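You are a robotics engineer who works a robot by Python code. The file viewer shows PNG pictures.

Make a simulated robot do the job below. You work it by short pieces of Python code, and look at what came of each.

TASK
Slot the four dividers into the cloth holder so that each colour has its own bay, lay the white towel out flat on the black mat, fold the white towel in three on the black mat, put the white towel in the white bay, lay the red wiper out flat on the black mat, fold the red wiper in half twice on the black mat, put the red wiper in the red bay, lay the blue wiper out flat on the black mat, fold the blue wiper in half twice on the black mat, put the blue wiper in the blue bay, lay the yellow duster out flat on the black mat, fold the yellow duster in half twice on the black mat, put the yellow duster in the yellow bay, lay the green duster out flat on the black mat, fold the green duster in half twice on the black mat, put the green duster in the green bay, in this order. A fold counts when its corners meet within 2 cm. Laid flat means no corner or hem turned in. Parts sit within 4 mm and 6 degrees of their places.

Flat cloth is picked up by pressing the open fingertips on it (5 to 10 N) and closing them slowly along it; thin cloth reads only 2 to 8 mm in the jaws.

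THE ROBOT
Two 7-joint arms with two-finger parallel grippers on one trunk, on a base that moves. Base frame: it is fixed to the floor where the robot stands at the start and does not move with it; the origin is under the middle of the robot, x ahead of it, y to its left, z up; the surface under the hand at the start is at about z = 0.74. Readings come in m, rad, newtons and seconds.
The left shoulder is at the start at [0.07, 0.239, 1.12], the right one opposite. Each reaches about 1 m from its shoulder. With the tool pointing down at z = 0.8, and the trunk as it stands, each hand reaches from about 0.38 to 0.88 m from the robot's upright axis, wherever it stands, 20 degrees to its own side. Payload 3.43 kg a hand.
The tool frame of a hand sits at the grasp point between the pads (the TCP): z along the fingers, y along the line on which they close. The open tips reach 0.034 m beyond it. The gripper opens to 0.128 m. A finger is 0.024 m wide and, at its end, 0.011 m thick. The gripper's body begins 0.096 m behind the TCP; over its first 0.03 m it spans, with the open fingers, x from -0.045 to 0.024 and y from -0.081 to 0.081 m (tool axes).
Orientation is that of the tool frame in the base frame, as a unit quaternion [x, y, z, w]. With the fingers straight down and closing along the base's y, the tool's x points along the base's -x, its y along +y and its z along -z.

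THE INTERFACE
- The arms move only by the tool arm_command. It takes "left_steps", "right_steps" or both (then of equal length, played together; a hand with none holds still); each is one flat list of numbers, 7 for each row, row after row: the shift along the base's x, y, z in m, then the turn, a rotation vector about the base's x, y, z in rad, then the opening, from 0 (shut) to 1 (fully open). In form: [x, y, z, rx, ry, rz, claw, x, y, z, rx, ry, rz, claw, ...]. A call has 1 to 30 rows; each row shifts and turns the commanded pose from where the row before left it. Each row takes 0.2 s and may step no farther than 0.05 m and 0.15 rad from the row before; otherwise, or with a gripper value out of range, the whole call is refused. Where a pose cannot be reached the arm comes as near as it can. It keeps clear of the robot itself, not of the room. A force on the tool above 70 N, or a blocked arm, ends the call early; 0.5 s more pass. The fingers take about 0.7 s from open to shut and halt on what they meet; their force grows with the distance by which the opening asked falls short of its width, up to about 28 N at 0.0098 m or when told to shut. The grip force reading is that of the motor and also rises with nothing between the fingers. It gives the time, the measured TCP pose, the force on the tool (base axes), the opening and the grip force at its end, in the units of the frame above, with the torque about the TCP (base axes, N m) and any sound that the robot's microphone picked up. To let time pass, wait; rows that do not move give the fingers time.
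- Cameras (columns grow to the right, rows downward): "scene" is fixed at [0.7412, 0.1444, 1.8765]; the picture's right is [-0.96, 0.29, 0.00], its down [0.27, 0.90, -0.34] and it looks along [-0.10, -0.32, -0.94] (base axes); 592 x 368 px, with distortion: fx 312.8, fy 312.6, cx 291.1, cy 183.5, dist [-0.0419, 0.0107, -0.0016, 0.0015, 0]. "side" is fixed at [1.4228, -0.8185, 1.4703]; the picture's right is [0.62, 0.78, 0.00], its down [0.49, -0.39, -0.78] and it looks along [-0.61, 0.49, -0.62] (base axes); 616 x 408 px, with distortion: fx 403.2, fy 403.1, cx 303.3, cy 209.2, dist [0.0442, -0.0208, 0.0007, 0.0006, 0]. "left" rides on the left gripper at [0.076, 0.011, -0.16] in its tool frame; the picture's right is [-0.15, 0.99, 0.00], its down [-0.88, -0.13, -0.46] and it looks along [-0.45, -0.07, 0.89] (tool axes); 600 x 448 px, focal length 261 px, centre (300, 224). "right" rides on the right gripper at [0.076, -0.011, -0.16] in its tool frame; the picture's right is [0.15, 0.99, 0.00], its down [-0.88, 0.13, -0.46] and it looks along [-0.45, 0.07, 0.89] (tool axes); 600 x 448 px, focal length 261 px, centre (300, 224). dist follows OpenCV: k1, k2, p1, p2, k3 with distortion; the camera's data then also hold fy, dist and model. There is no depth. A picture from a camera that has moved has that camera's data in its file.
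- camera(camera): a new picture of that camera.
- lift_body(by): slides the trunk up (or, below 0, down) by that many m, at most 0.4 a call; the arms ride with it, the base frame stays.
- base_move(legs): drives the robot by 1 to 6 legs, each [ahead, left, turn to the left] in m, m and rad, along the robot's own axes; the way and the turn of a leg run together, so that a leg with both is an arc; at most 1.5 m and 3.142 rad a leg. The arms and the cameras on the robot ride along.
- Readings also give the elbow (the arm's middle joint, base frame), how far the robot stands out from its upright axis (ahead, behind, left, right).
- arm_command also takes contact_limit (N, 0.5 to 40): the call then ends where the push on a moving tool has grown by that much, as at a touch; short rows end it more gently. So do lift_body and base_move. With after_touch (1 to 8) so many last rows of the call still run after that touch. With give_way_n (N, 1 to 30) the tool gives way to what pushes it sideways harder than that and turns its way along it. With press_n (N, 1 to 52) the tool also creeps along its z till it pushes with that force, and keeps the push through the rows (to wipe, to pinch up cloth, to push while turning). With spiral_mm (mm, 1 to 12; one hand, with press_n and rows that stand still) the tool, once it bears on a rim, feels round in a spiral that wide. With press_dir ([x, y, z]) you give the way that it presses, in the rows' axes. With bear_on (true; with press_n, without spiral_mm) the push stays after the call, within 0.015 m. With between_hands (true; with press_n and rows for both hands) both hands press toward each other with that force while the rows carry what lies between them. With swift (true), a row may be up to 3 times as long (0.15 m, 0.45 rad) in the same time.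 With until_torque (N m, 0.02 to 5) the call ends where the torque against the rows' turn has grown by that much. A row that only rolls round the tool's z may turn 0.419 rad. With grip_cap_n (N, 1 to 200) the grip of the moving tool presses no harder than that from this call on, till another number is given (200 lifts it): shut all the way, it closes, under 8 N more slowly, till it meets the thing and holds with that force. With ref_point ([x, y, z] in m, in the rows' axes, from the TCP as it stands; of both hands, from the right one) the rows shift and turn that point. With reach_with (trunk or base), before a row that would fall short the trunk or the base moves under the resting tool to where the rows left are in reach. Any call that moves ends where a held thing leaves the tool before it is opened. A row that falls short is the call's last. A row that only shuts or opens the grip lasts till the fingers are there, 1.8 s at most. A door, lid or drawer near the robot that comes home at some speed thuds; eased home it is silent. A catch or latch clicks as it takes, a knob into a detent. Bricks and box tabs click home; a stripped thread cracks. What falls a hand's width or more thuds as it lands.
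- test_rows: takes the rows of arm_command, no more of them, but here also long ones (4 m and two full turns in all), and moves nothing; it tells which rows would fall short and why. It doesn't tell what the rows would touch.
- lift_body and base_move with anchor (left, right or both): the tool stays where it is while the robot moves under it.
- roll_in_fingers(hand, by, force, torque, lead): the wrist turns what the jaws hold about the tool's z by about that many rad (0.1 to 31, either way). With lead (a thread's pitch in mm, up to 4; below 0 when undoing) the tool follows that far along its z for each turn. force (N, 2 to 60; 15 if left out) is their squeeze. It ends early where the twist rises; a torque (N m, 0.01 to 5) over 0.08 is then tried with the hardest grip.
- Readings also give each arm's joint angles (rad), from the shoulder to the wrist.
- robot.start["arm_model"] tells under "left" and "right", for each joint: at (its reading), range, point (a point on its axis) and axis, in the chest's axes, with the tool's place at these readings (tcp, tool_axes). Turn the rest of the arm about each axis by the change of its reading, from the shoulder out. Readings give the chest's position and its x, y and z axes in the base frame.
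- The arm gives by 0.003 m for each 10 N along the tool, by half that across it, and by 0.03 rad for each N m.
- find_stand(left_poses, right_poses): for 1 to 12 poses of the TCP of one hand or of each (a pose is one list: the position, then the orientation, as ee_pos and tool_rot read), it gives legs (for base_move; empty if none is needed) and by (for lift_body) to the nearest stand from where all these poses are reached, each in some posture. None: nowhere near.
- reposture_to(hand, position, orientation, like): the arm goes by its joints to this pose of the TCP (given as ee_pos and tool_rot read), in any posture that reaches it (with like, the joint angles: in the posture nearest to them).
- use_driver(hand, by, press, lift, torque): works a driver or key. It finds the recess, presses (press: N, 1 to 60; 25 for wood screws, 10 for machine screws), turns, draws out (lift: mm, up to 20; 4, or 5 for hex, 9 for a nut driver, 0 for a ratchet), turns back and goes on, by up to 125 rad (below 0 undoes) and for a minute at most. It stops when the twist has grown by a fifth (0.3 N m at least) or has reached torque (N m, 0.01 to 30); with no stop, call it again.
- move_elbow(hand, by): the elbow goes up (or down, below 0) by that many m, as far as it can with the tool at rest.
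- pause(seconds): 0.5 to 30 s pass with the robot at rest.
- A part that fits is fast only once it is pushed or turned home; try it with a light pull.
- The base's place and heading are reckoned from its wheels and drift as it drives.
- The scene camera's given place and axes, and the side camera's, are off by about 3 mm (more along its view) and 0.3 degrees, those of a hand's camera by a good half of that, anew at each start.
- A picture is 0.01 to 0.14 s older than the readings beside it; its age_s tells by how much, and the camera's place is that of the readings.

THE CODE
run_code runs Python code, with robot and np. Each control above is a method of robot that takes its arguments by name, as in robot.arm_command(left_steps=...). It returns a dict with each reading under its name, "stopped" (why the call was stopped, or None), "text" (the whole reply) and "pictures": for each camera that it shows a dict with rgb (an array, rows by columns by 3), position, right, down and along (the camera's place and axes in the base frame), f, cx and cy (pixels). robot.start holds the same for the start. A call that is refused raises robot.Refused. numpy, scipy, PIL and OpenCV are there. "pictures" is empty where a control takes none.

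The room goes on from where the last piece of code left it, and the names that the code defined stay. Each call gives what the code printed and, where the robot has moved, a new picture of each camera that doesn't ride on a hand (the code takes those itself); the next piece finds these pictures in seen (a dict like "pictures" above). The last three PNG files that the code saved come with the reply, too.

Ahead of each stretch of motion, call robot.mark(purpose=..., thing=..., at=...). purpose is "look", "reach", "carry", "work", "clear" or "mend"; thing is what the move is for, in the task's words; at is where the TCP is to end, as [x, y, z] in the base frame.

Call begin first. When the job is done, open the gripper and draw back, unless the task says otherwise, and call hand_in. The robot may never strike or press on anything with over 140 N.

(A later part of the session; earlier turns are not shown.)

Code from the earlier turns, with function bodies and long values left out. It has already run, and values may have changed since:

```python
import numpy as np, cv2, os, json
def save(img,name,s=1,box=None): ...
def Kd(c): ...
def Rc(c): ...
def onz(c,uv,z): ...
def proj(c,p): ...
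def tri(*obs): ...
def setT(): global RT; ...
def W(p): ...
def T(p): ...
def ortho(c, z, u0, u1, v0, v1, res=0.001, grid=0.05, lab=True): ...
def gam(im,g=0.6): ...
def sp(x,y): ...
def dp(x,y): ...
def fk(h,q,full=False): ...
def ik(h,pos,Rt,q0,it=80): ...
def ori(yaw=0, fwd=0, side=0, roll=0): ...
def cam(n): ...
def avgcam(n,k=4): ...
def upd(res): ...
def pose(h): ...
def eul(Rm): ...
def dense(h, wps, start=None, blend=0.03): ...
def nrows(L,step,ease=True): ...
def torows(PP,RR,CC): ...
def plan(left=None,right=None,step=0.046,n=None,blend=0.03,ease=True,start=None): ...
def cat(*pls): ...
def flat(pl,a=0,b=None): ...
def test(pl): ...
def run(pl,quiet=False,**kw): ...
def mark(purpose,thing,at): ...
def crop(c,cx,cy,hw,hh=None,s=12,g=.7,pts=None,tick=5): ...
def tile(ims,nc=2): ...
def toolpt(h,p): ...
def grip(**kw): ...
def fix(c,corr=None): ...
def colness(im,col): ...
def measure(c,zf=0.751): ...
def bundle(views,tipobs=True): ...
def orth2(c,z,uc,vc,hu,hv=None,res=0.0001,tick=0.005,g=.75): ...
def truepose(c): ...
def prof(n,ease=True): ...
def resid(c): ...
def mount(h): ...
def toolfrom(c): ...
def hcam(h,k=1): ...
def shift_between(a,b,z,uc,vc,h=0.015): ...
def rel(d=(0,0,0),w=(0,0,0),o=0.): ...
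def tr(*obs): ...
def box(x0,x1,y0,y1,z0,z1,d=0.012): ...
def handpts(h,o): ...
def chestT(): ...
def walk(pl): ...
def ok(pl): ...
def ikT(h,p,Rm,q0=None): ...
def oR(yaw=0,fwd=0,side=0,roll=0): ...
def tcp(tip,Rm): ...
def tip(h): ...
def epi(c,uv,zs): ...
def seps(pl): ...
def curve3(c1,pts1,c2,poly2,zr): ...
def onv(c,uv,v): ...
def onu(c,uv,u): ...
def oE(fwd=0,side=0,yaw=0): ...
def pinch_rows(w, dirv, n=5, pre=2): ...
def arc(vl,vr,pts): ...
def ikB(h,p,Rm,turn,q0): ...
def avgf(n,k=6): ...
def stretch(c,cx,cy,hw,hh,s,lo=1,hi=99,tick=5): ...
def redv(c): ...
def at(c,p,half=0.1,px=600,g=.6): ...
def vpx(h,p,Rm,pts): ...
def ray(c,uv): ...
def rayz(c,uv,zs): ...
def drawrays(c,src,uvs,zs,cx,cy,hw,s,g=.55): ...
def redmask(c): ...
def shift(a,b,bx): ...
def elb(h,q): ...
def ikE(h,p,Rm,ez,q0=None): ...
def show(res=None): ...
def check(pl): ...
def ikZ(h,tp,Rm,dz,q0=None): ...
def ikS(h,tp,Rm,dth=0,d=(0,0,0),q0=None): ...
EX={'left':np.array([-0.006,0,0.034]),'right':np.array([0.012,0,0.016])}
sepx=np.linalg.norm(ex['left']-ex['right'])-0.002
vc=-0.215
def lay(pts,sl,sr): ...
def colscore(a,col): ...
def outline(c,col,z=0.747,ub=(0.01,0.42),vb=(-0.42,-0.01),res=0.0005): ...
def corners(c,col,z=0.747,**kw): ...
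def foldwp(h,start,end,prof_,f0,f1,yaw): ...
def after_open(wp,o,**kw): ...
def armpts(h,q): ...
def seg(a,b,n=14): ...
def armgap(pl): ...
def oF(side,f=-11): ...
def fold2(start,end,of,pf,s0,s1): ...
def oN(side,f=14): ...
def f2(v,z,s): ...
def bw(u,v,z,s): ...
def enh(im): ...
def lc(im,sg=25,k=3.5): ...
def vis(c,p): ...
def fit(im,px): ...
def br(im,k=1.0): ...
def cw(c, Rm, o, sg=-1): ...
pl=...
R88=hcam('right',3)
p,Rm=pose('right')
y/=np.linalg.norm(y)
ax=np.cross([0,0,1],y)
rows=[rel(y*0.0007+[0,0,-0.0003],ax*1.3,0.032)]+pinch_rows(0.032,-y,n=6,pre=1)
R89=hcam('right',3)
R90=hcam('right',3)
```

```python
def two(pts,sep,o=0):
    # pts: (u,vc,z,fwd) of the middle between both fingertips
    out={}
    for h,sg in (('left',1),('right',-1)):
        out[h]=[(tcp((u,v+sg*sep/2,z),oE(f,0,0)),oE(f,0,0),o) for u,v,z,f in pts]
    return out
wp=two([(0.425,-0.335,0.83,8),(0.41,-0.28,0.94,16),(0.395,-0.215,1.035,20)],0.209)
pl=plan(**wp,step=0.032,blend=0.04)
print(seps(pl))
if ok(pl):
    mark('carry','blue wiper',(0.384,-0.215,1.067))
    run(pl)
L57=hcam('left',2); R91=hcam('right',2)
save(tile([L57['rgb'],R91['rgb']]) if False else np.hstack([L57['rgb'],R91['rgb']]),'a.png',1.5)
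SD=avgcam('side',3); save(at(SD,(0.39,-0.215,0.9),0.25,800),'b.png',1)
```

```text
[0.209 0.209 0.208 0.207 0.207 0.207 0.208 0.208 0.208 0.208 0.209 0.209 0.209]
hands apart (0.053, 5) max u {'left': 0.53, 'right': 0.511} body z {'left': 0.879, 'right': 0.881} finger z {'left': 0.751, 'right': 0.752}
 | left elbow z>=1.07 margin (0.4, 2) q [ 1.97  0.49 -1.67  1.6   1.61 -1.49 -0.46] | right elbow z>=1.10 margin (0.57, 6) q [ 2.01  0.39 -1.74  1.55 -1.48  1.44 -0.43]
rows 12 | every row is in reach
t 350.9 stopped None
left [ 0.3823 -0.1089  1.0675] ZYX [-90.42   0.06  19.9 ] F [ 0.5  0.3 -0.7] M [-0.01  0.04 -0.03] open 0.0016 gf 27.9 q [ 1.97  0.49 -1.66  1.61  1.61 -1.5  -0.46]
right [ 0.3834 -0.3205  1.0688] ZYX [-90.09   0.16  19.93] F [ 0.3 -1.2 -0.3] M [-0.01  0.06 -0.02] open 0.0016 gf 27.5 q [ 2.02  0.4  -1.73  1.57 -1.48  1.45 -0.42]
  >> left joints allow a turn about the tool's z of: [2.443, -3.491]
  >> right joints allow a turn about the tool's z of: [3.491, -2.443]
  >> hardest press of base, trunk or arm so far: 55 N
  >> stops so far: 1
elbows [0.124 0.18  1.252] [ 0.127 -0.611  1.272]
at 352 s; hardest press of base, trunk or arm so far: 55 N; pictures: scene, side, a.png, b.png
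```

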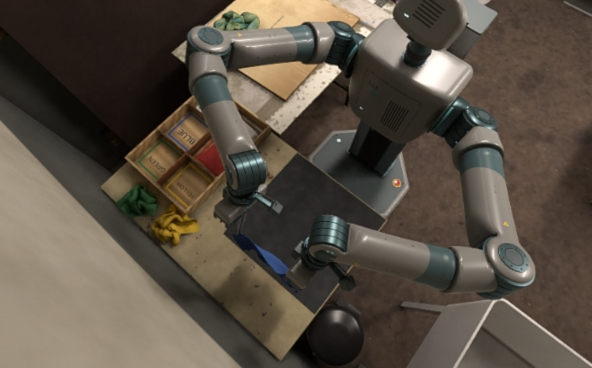

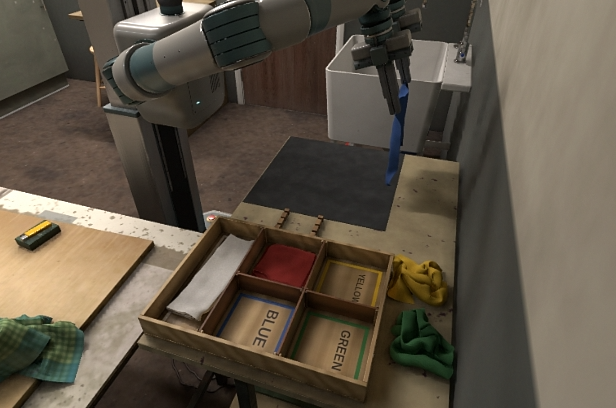

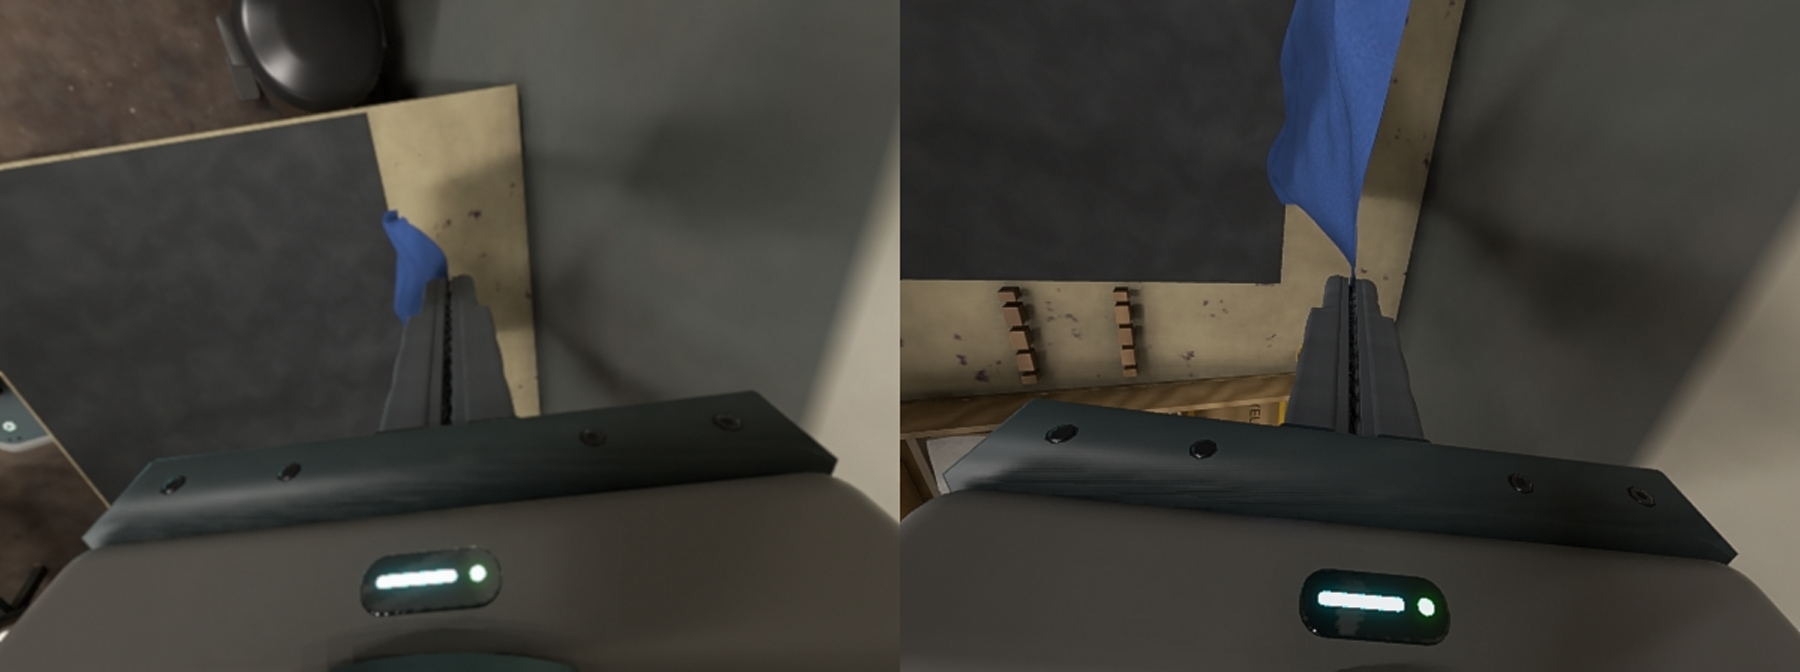

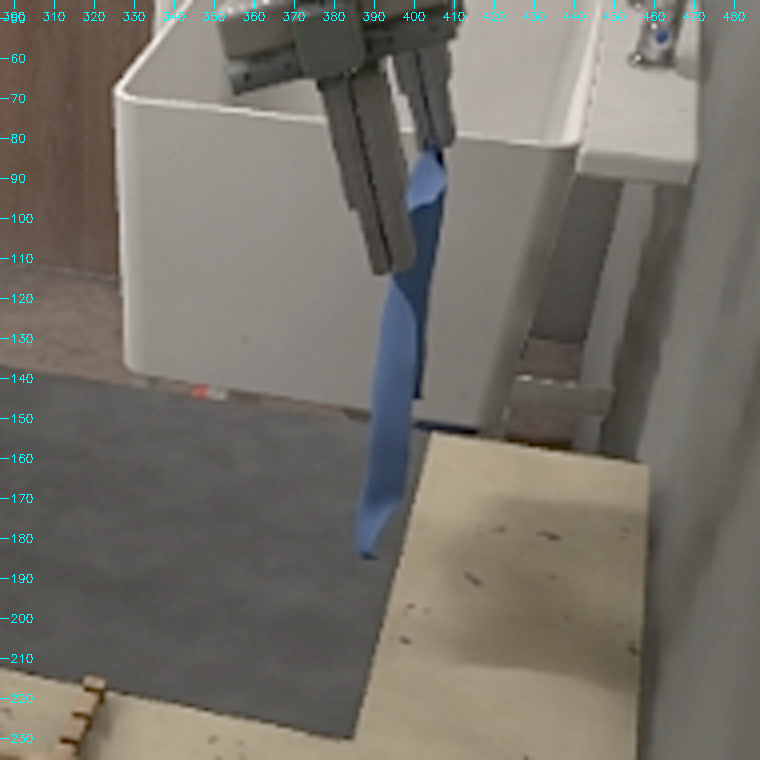

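```python
L58=hcam('left',1); R92=hcam('right',1)
save(np.hstack([crop(L58,270,175,50,s=8),crop(R92,275,85,80,s=5)]),'a.png',1)
print(T(onu(fix(R92),(255,135),0.39)) if False else '')
print(tr((SD,(388,184.5)),(R92,(256,135))))
```

```text
(array([ 0.4042, -0.3123,  0.8166]), [0.56, 1.05])
at 353 s; hardest press of base, trunk or arm so far: 55 N; pictures: a.png
```

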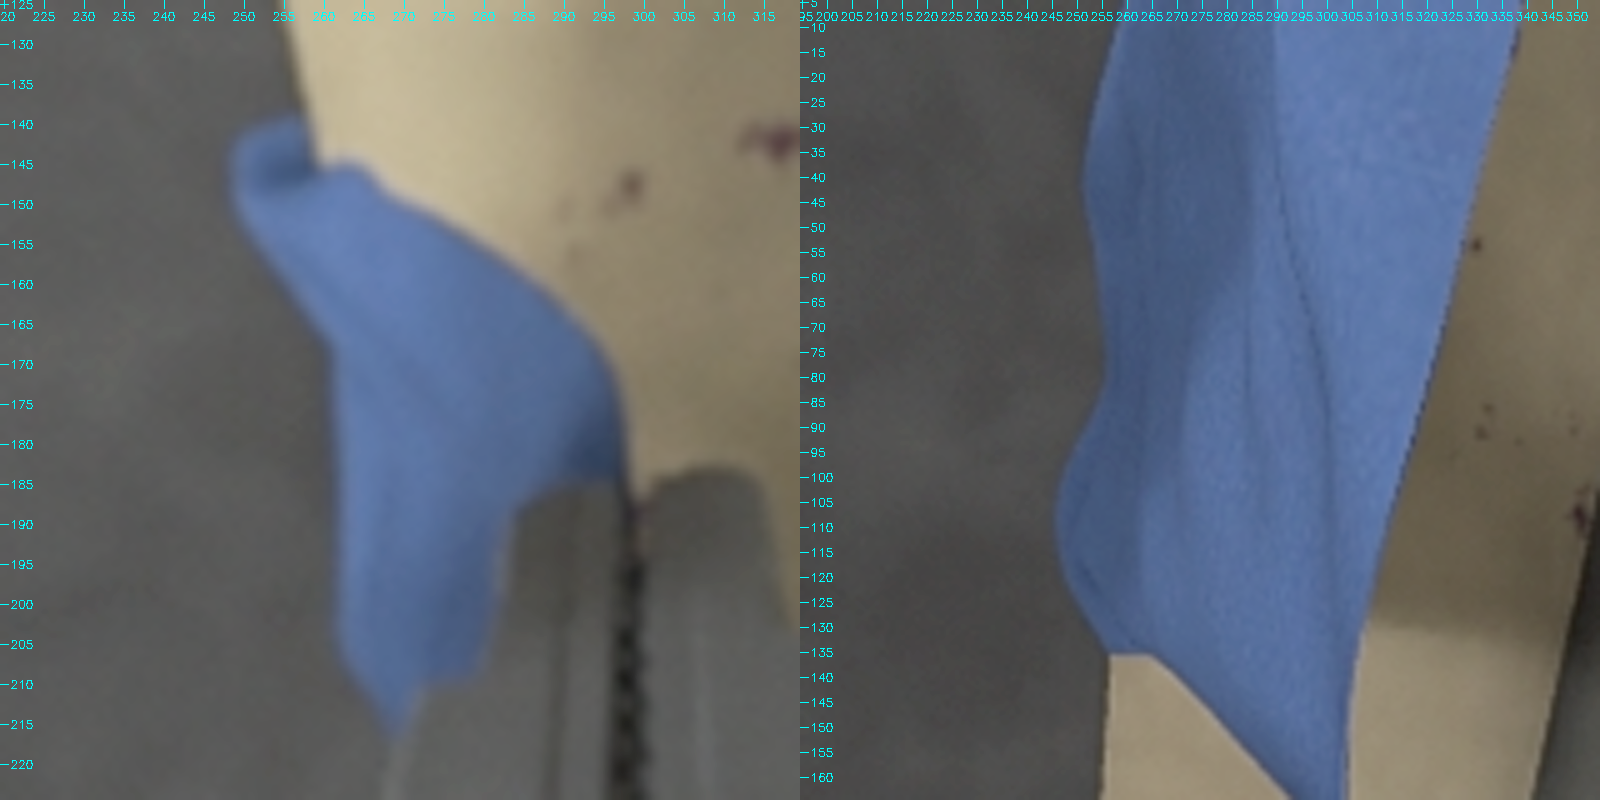

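```python
wp=two([(0.385,-0.215,1.0,20),(0.352,-0.215,0.955,20),(0.25,-0.215,0.853,22),(0.18,-0.215,0.785,25),(0.135,-0.215,0.758,26)],0.209)
pl=plan(**wp,step=0.026,blend=0.03)
print(seps(pl), armgap(pl))
if ok(pl):
    mark('carry','blue wiper',(0.12,-0.215,0.789))
    run(pl)
L59=hcam('left',2); R93=hcam('right',2)
save(np.hstack([L59['rgb'],R93['rgb']]),'a.png',1.5)
```

```text
[0.211 0.211 0.21  0.209 0.209 0.209 0.209 0.209 0.209 0.209 0.209 0.209 0.209 0.209 0.209 0.209 0.209 0.209] [0.212 0.211 0.21  0.209 0.209 0.209 0.209 0.209 0.209 0.209 0.209 0.209 0.209 0.209 0.209 0.208 0.202 0.198]
hands apart (0.055, 3) max u {'left': 0.428, 'right': 0.429} body z {'left': 0.838, 'right': 0.838} finger z {'left': 0.751, 'right': 0.751}
 | left elbow z>=1.12 margin (0.02, 4) q [ 1.95  0.24 -2.42  2.49  0.82 -1.15  0.87] | right elbow z>=1.11 margin (0.02, 4) q [ 1.64  0.36 -2.03  2.49 -2.26  1.53  0.66]
rows 17 | left hand would fall short: row 16, 17 (row 16: joint 4 at its end (1 is at the shoulder); short by 0.01 m and 0.0 rad; the last pose is in reach with the trunk moved by 0.05 m; with reach_with the robot looks for a place from which the rows are in reach)
at 353 s; hardest press of base, trunk or arm so far: 55 N; pictures: scene, side, a.png
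```

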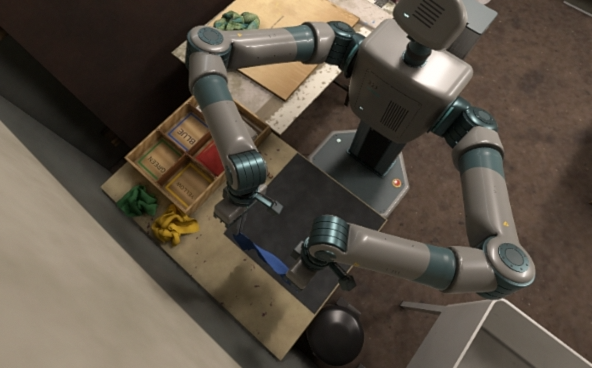

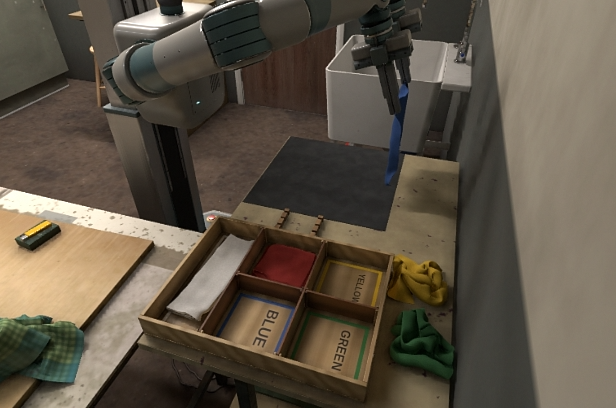

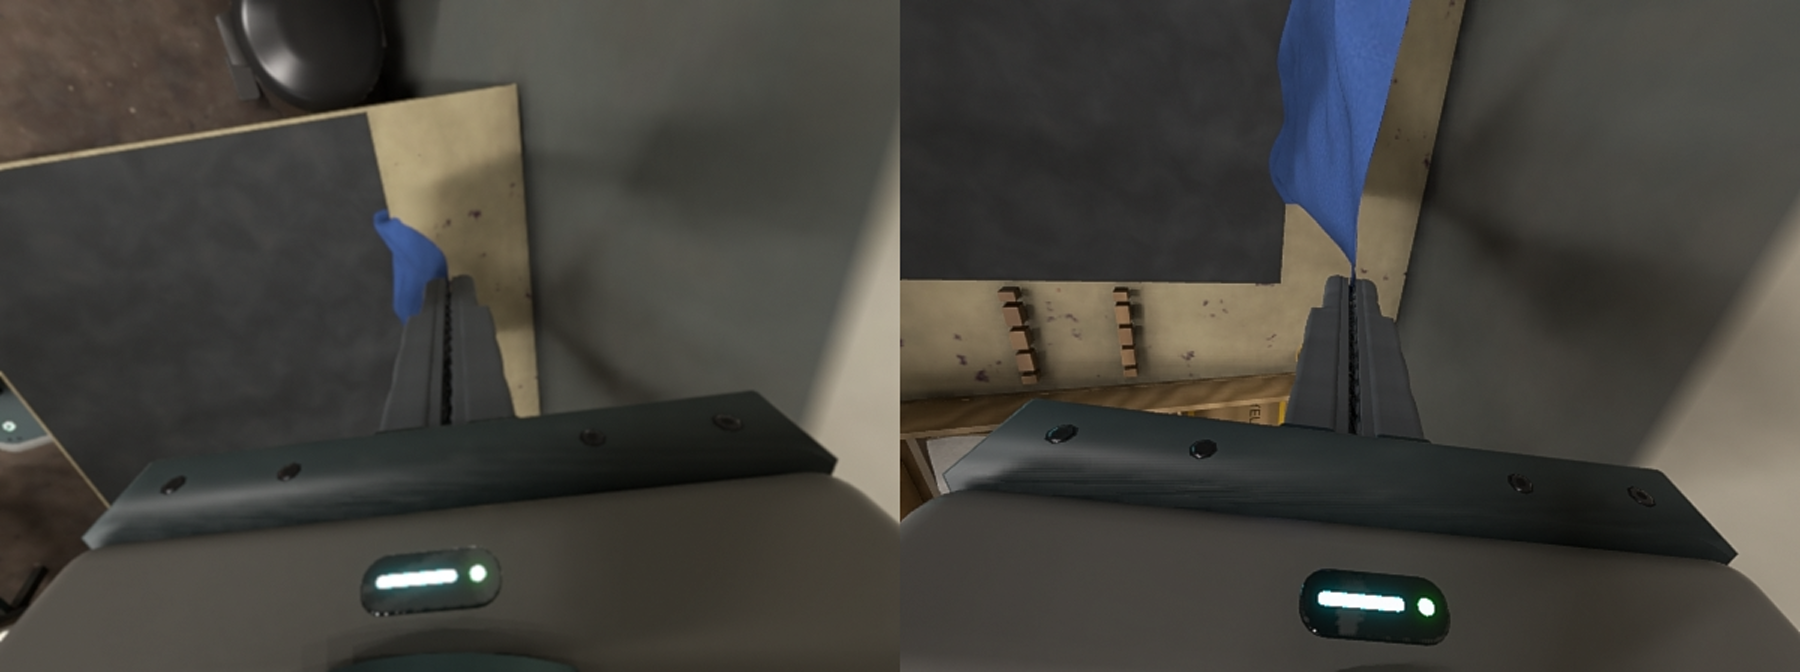

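```python
wp=two([(0.388,-0.215,1.0,20),(0.36,-0.215,0.957,20),(0.262,-0.215,0.853,19),(0.195,-0.215,0.785,17),(0.150,-0.215,0.756,15)],0.209)
pl=plan(**wp,step=0.026,blend=0.03)
print(seps(pl), armgap(pl))
if ok(pl):
    mark('carry','blue wiper',(0.141,-0.215,0.789))
    run(pl)
L59=hcam('left',2); R93=hcam('right',2)
save(np.hstack([L59['rgb'],R93['rgb']]),'a.png',1.5)
```

```text
[0.211 0.211 0.21  0.209 0.209 0.209 0.209 0.209 0.209 0.209 0.209 0.209 0.209 0.209 0.209 0.209 0.209 0.209] [0.212 0.211 0.21  0.209 0.209 0.209 0.209 0.209 0.209 0.209 0.209 0.209 0.209 0.209 0.209 0.209 0.209 0.209]
hands apart (0.055, 3) max u {'left': 0.428, 'right': 0.429} body z {'left': 0.86, 'right': 0.86} finger z {'left': 0.752, 'right': 0.752}
 | left elbow z>=1.10 margin (0.11, 4) q [ 1.61  0.58 -1.91  2.4   1.1  -1.42  0.33] | right elbow z>=1.13 margin (0.16, 4) q [ 1.67  0.44 -1.97  2.35 -2.02  1.35  0.42]
rows 17 | every row is in reach
t 356.6 stopped None
left [ 0.143  -0.111   0.7888] ZYX [-89.99  -0.01  15.01] F [-0.6 -0.4  0.8] M [ 0.    0.   -0.02] open 0.0016 gf 27.7 q [ 1.61  0.57 -1.91  2.4   1.09 -1.42  0.34]
right [ 0.1416 -0.319   0.7897] ZYX [-89.99  -0.01  15.01] F [-1.  -0.4  0.2] M [0.01 0.02 0.  ] open 0.0016 gf 28.2 q [ 1.68  0.43 -1.98  2.36 -2.01  1.35  0.43]
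  >> left joints allow a turn about the tool's z of: [3.665, -2.967]
  >> right joints allow a turn about the tool's z of: [2.967, -3.84]
  >> hardest press of base, trunk or arm so far: 55 N
  >> stops so far: 1
elbows [0.137 0.21  1.102] [ 0.159 -0.626  1.131]
at 357 s; hardest press of base, trunk or arm so far: 55 N; pictures: scene, side, a.png
```

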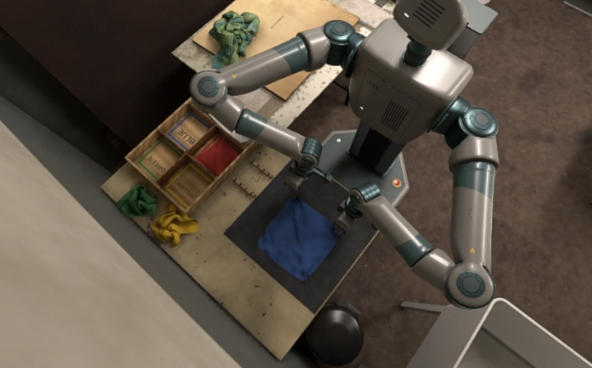

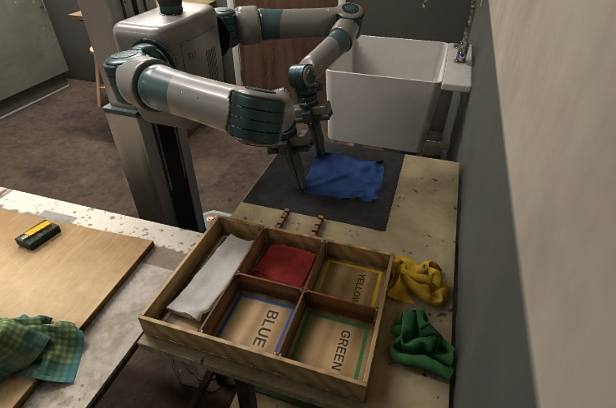

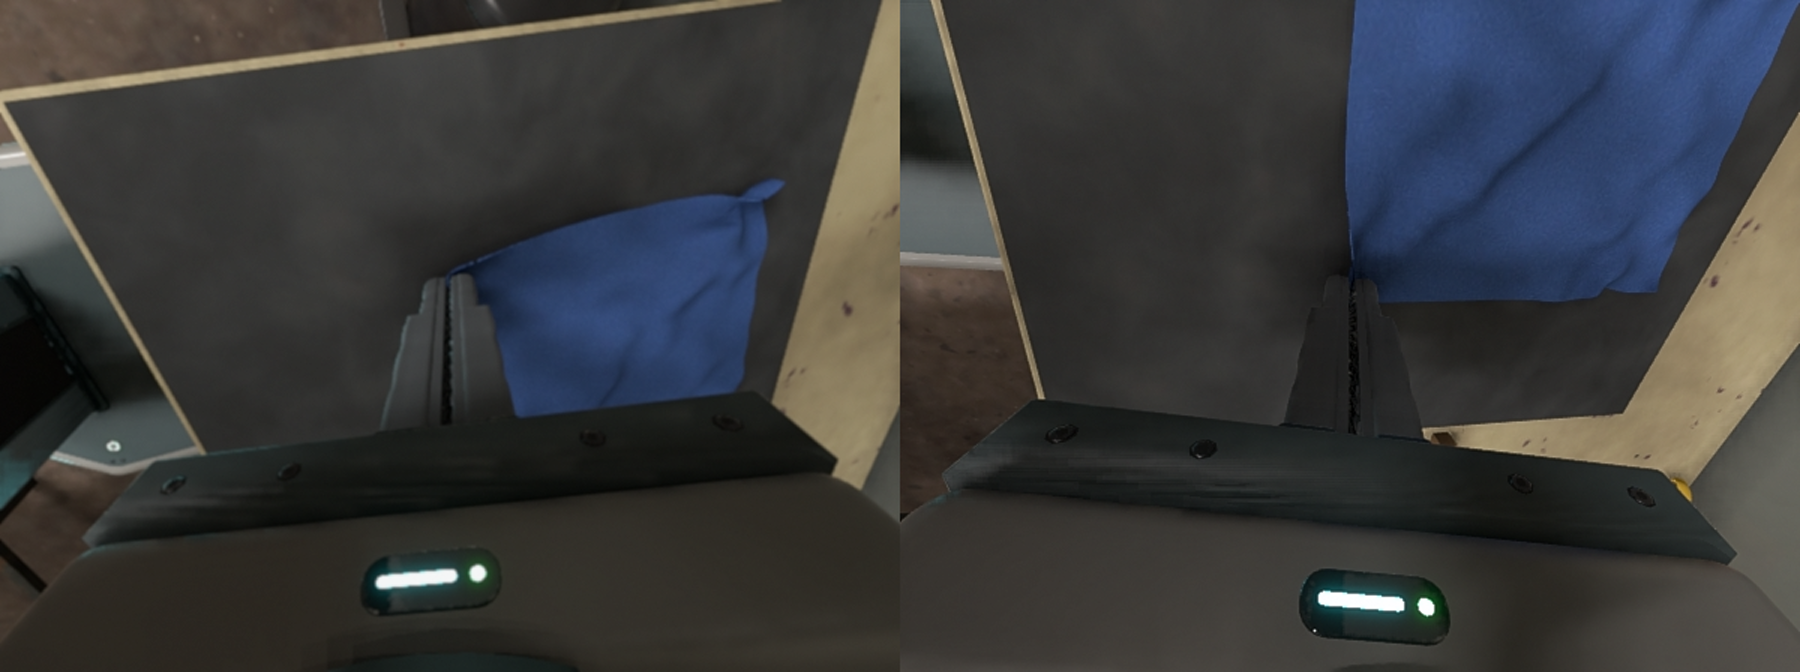

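```python
L60=hcam('left',5); R94=hcam('right',3); SD=avgcam('side',8); S=avgcam('scene',8)
save(np.hstack([crop(L60,495,145,45,s=10),crop(R94,485,160,45,s=10)]),'a.png',1)
save(np.hstack([at(SD,(0.28,-0.215,0.745),0.17,900),at(S,(0.28,-0.215,0.745),0.2,900)[:900,:900]]) if at(SD,(0.28,-0.215,0.745),0.17,900).shape[0]==at(S,(0.28,-0.215,0.745),0.2,900)[:900,:900].shape[0] else at(SD,(0.28,-0.215,0.745),0.17,900),'b.png',1)
save(at(S,(0.28,-0.215,0.745),0.2,900),'c.png',1)
```

```text
at 357 s; hardest press of base, trunk or arm so far: 55 N; pictures: a.png, b.png, c.png
```

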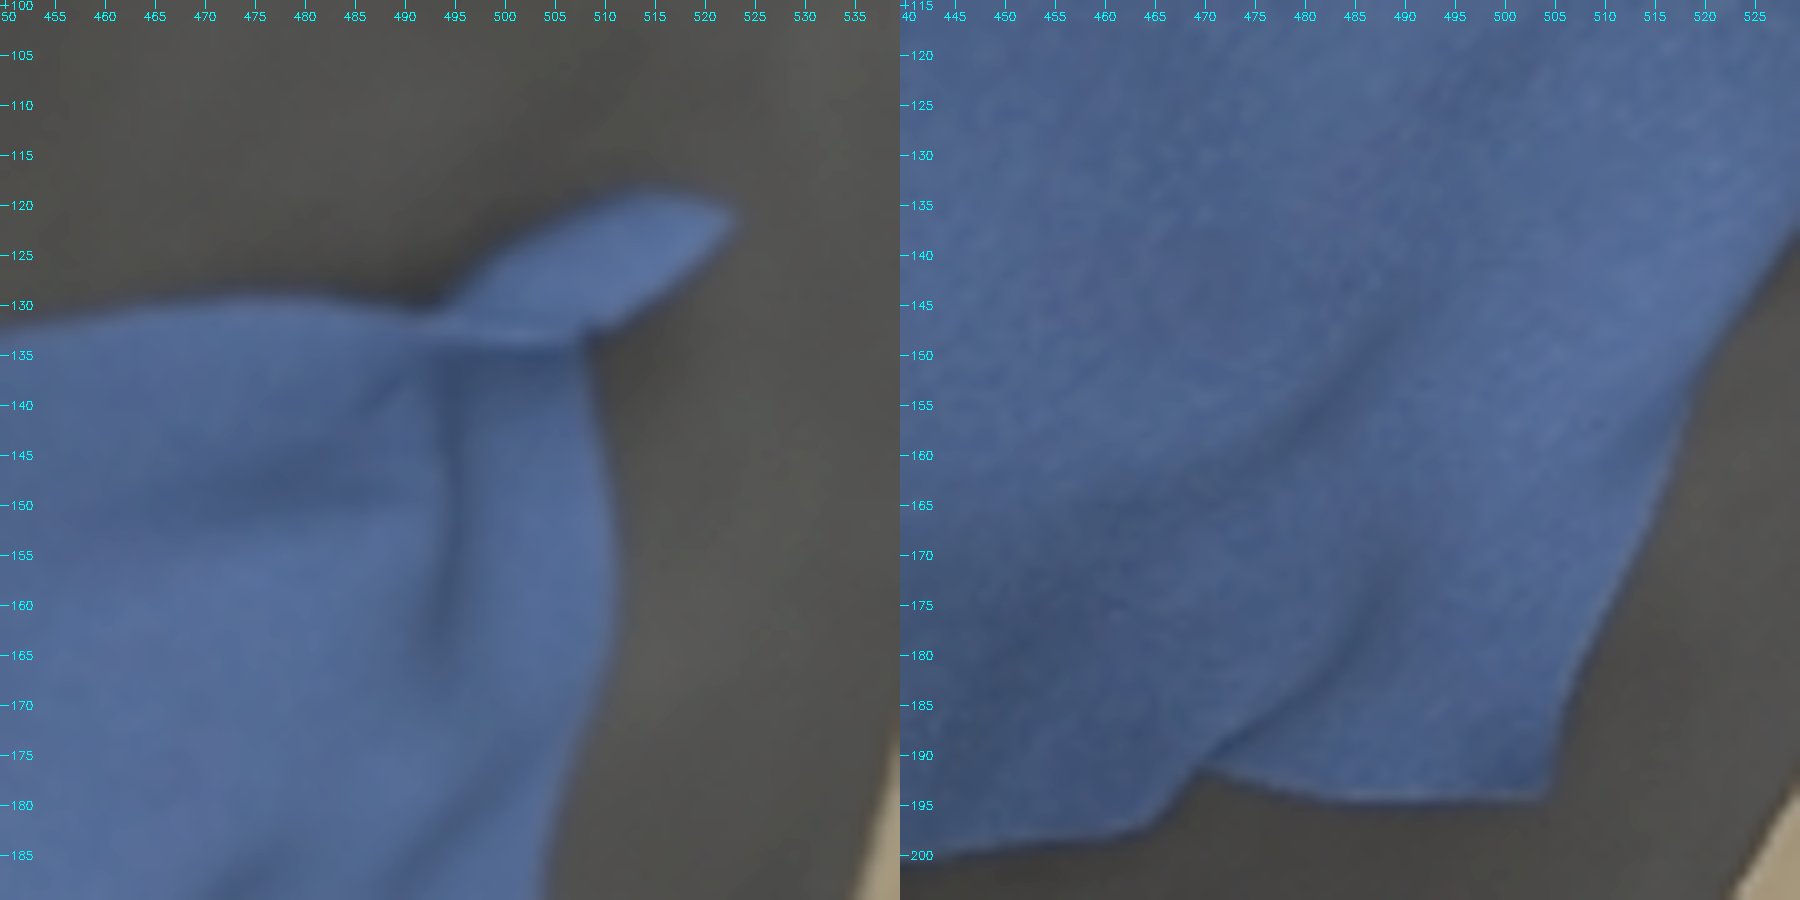

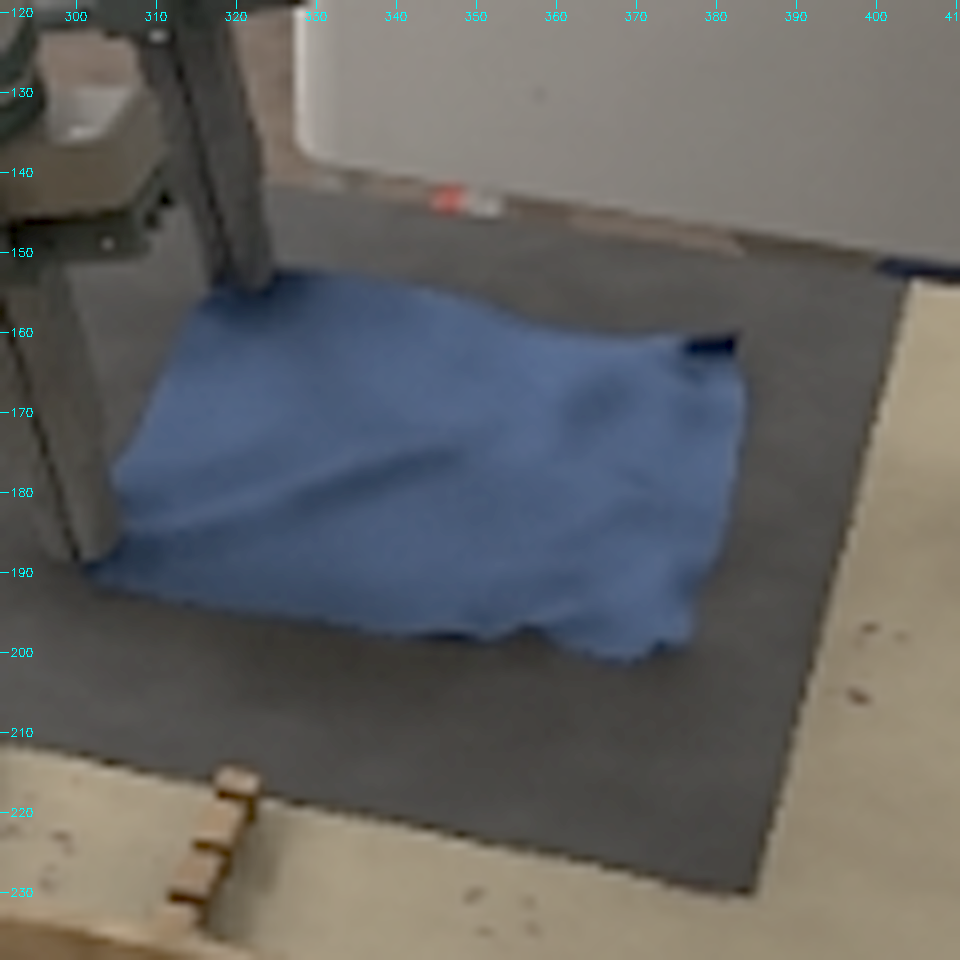

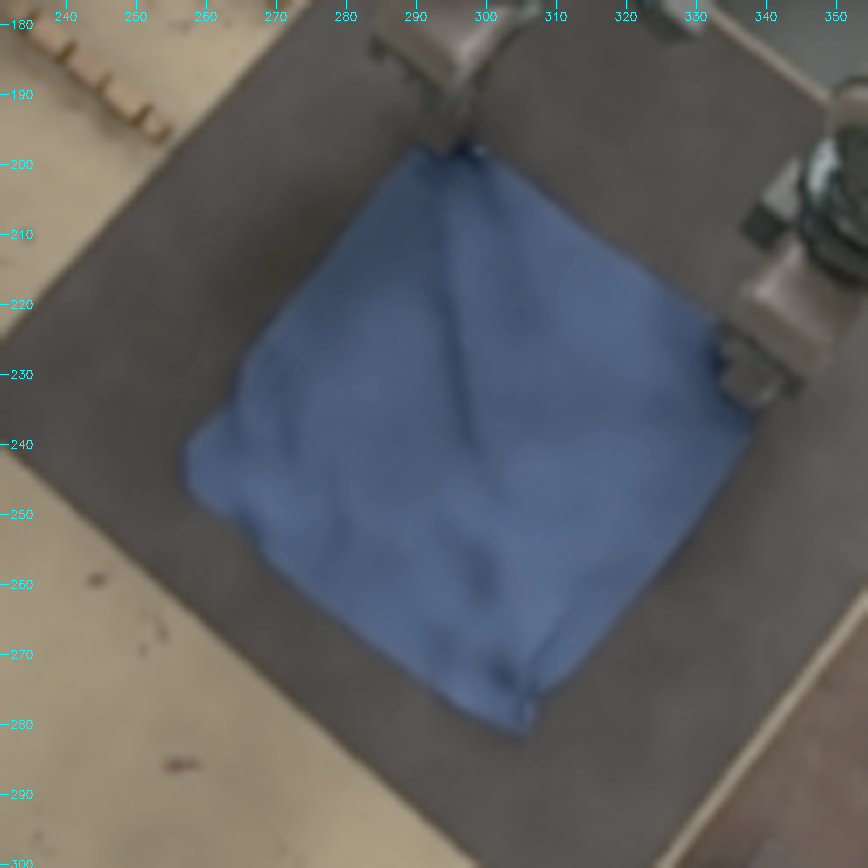

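```python
print('FL corner',tr((L60,(523,121)),(SD,(382.7,160.2))),tr((L60,(523,121)),(S,(305.5,281.3))))
print('far hem base',tr((L60,(509,133.5)),(SD,(382.3,162.8))), T(onz(fix(L60),(509,133.5),0.745)))
print('left hem base',tr((L60,(493,131)),(SD,(376,161.3))), T(onz(fix(L60),(493,131),0.745)))
print('FR corner',tr((R94,(504,194)),(SD,(376.5,198.5))),T(onz(fix(R94),(504,194),0.745)))
print('right hem kink',tr((R94,(469,191)),(SD,(358,197.3))))
o1=ortho(fix(S),0.745,0.10,0.44,-0.38,-0.05,0.0004,None); o2=ortho(fix(SD),0.745,0.10,0.44,-0.38,-0.05,0.0004,None); o3=ortho(fix(L60),0.745,0.10,0.44,-0.38,-0.05,0.0004,None); o4=ortho(fix(R94),0.745,0.10,0.44,-0.38,-0.05,0.0004,None)
save(np.vstack([np.hstack([o1,o2]),np.hstack([o3,o4])]),'a.png',1)
```

```text
FL corner (array([ 0.3577, -0.0875,  0.7572]), [1.3, 0.25]) (array([ 0.3637, -0.0888,  0.7535]), [0.61, 0.14])
far hem base (array([ 0.3569, -0.0973,  0.7506]), [2.49, 0.53]) [ 0.3615 -0.0995  0.745 ]
left hem base (array([ 0.336 , -0.0922,  0.7506]), [0.34, 0.07]) [ 0.3421 -0.0939  0.745 ]
FR corner (array([ 0.3745, -0.3047,  0.753 ]), [2.39, 0.67]) [ 0.3836 -0.308   0.745 ]
right hem kink (array([ 0.3231, -0.3062,  0.7503]), [3.18, 0.89])
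at 357 s; hardest press of base, trunk or arm so far: 55 N; pictures: a.png
```

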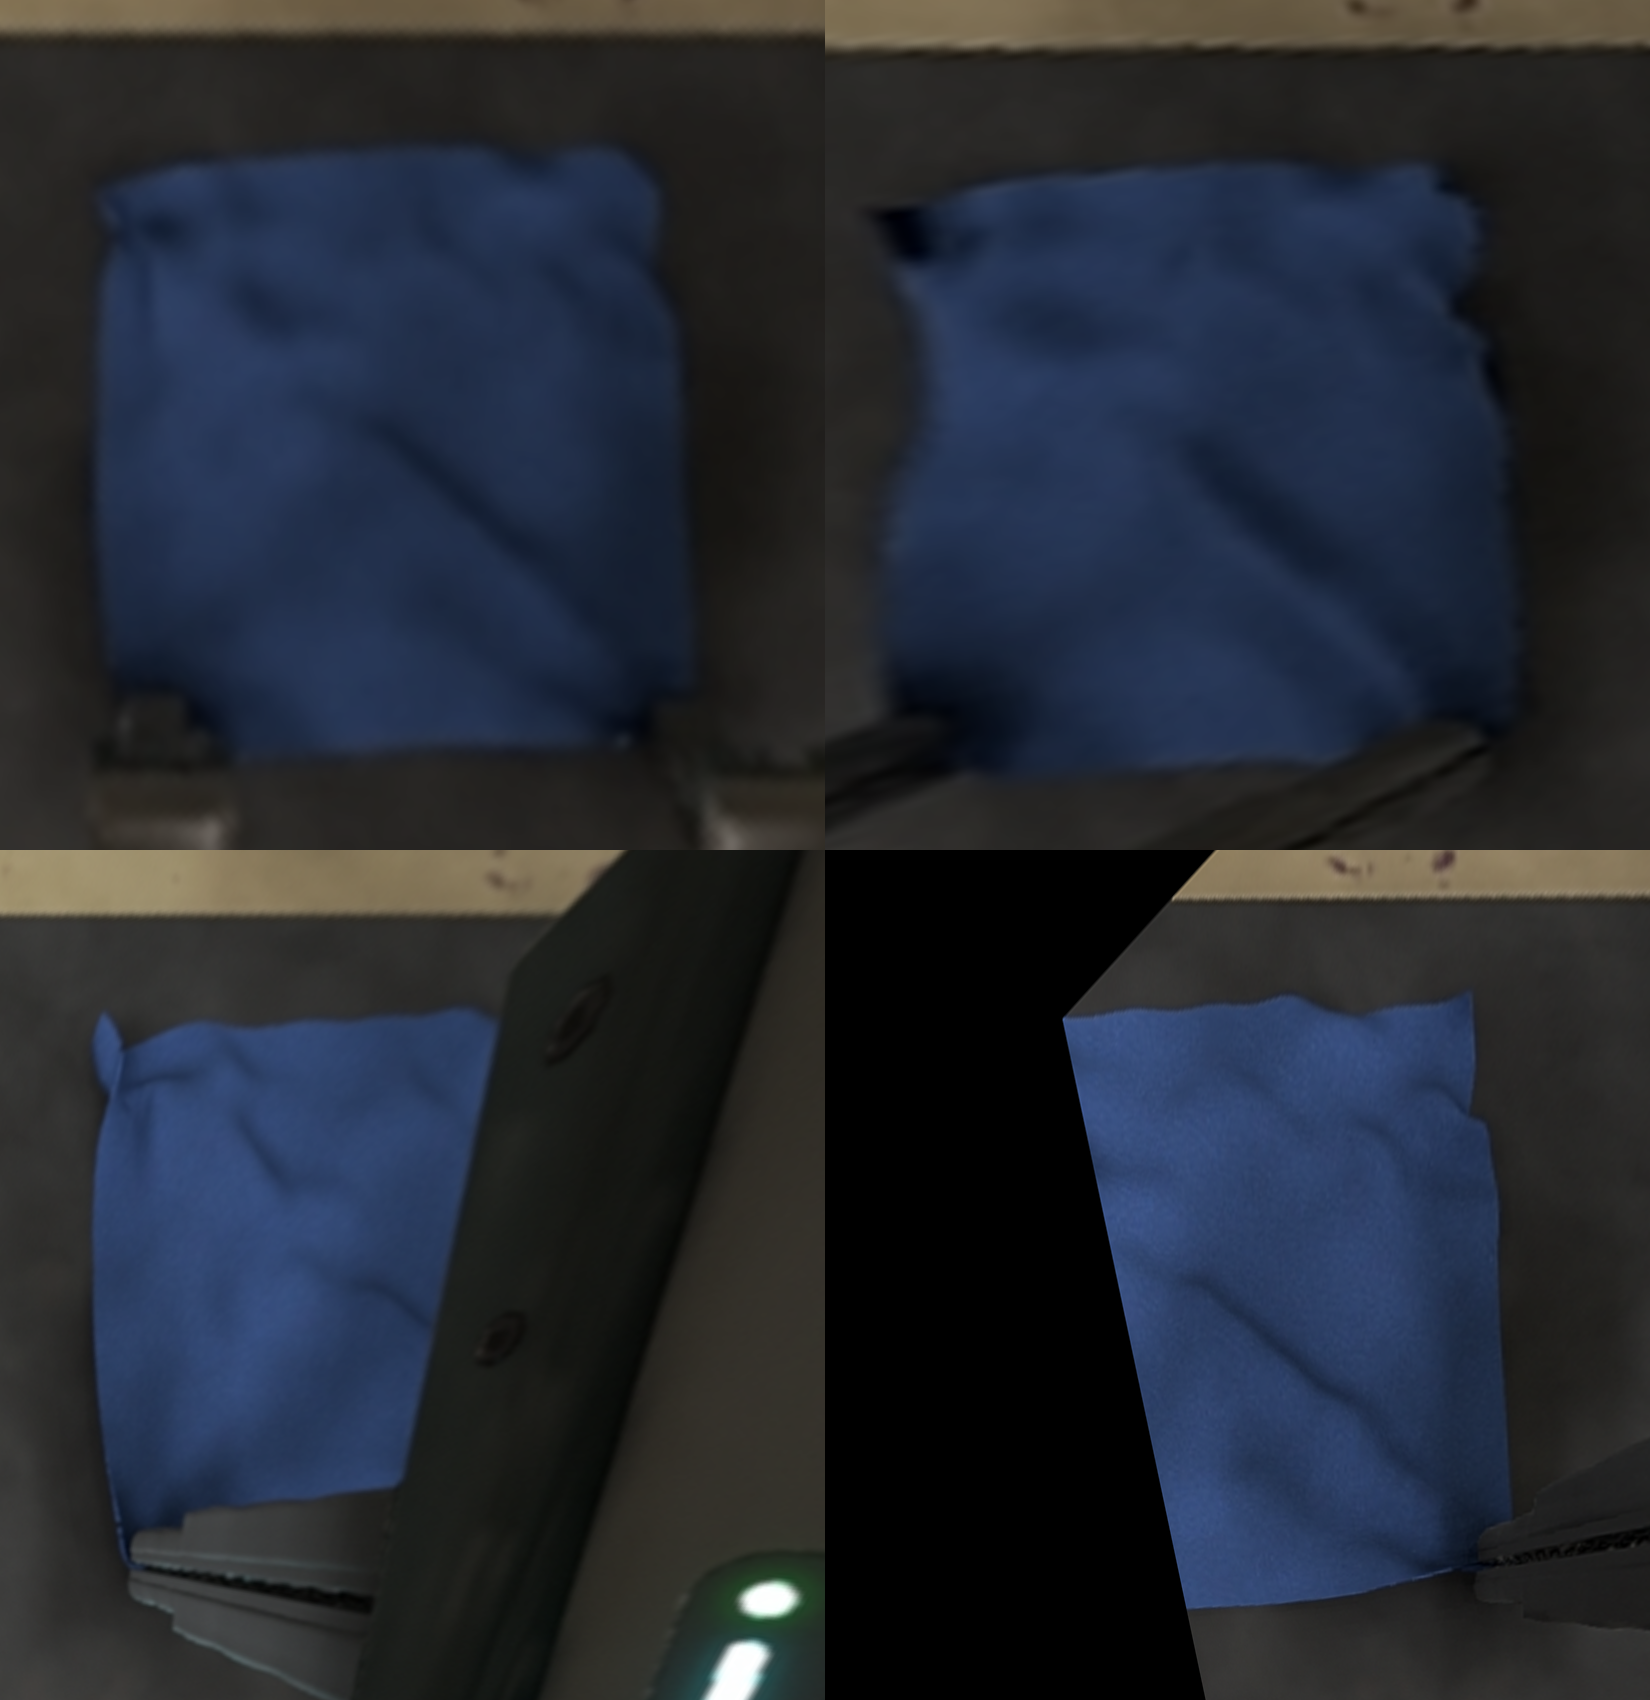

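```python
p,Rm=pose('left')
w=[(p-0.022*Rm[:,2],Rm,0.018),(tcp((0.19,-0.105,0.80),oE(10,0,5)),oE(10,0,5),0.012),(tcp((0.315,-0.103,0.775),oE(3,0,15)),oE(3,0,15),0.0)]
pl=after_open({'left':w},0.018,step=0.04)
if ok(pl):
    mark('mend','blue wiper',(0.315,-0.103,0.809))
    run(pl)
L61=hcam('left',5)
save(L61['rgb'],'a.png',2); save(crop(L61,335,175,45,s=14),'b.png',1)
```

```text
hands apart (0.054, 0) max u {'left': 0.4, 'right': 0.197} body z {'left': 0.86, 'right': 0.861} finger z {'left': 0.75, 'right': 0.753}
 | left elbow z>=1.10 margin (0.11, 4) q [ 1.64  0.52 -1.82  1.72  1.54 -1.34 -0.1 ]
rows 8 | every row is in reach
t 359.0 stopped None
left [ 0.3133 -0.1037  0.8084] ZYX [-74.98   0.04   2.68] F [ 0.2 -0.4 -0.3] M [ 0.01  0.   -0.01] open 0.0 gf 18.9 q [ 1.63  0.52 -1.8   1.73  1.53 -1.36 -0.09]
right [ 0.1417 -0.3191  0.7899] ZYX [-90.17  -0.14  14.97] F [0.  0.6 0.5] M [-0.02 -0.01 -0.02] open 0.0016 gf 27.7 q [ 1.68  0.43 -1.98  2.36 -2.02  1.35  0.43]
  >> left joints allow a turn about the tool's z of: [2.793, -3.142]
  >> hardest press of base, trunk or arm so far: 55 N
  >> stops so far: 1
elbows [0.15  0.186 1.115] [ 0.158 -0.627  1.131]
at 359 s; hardest press of base, trunk or arm so far: 55 N; pictures: scene, side, a.png, b.png
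```

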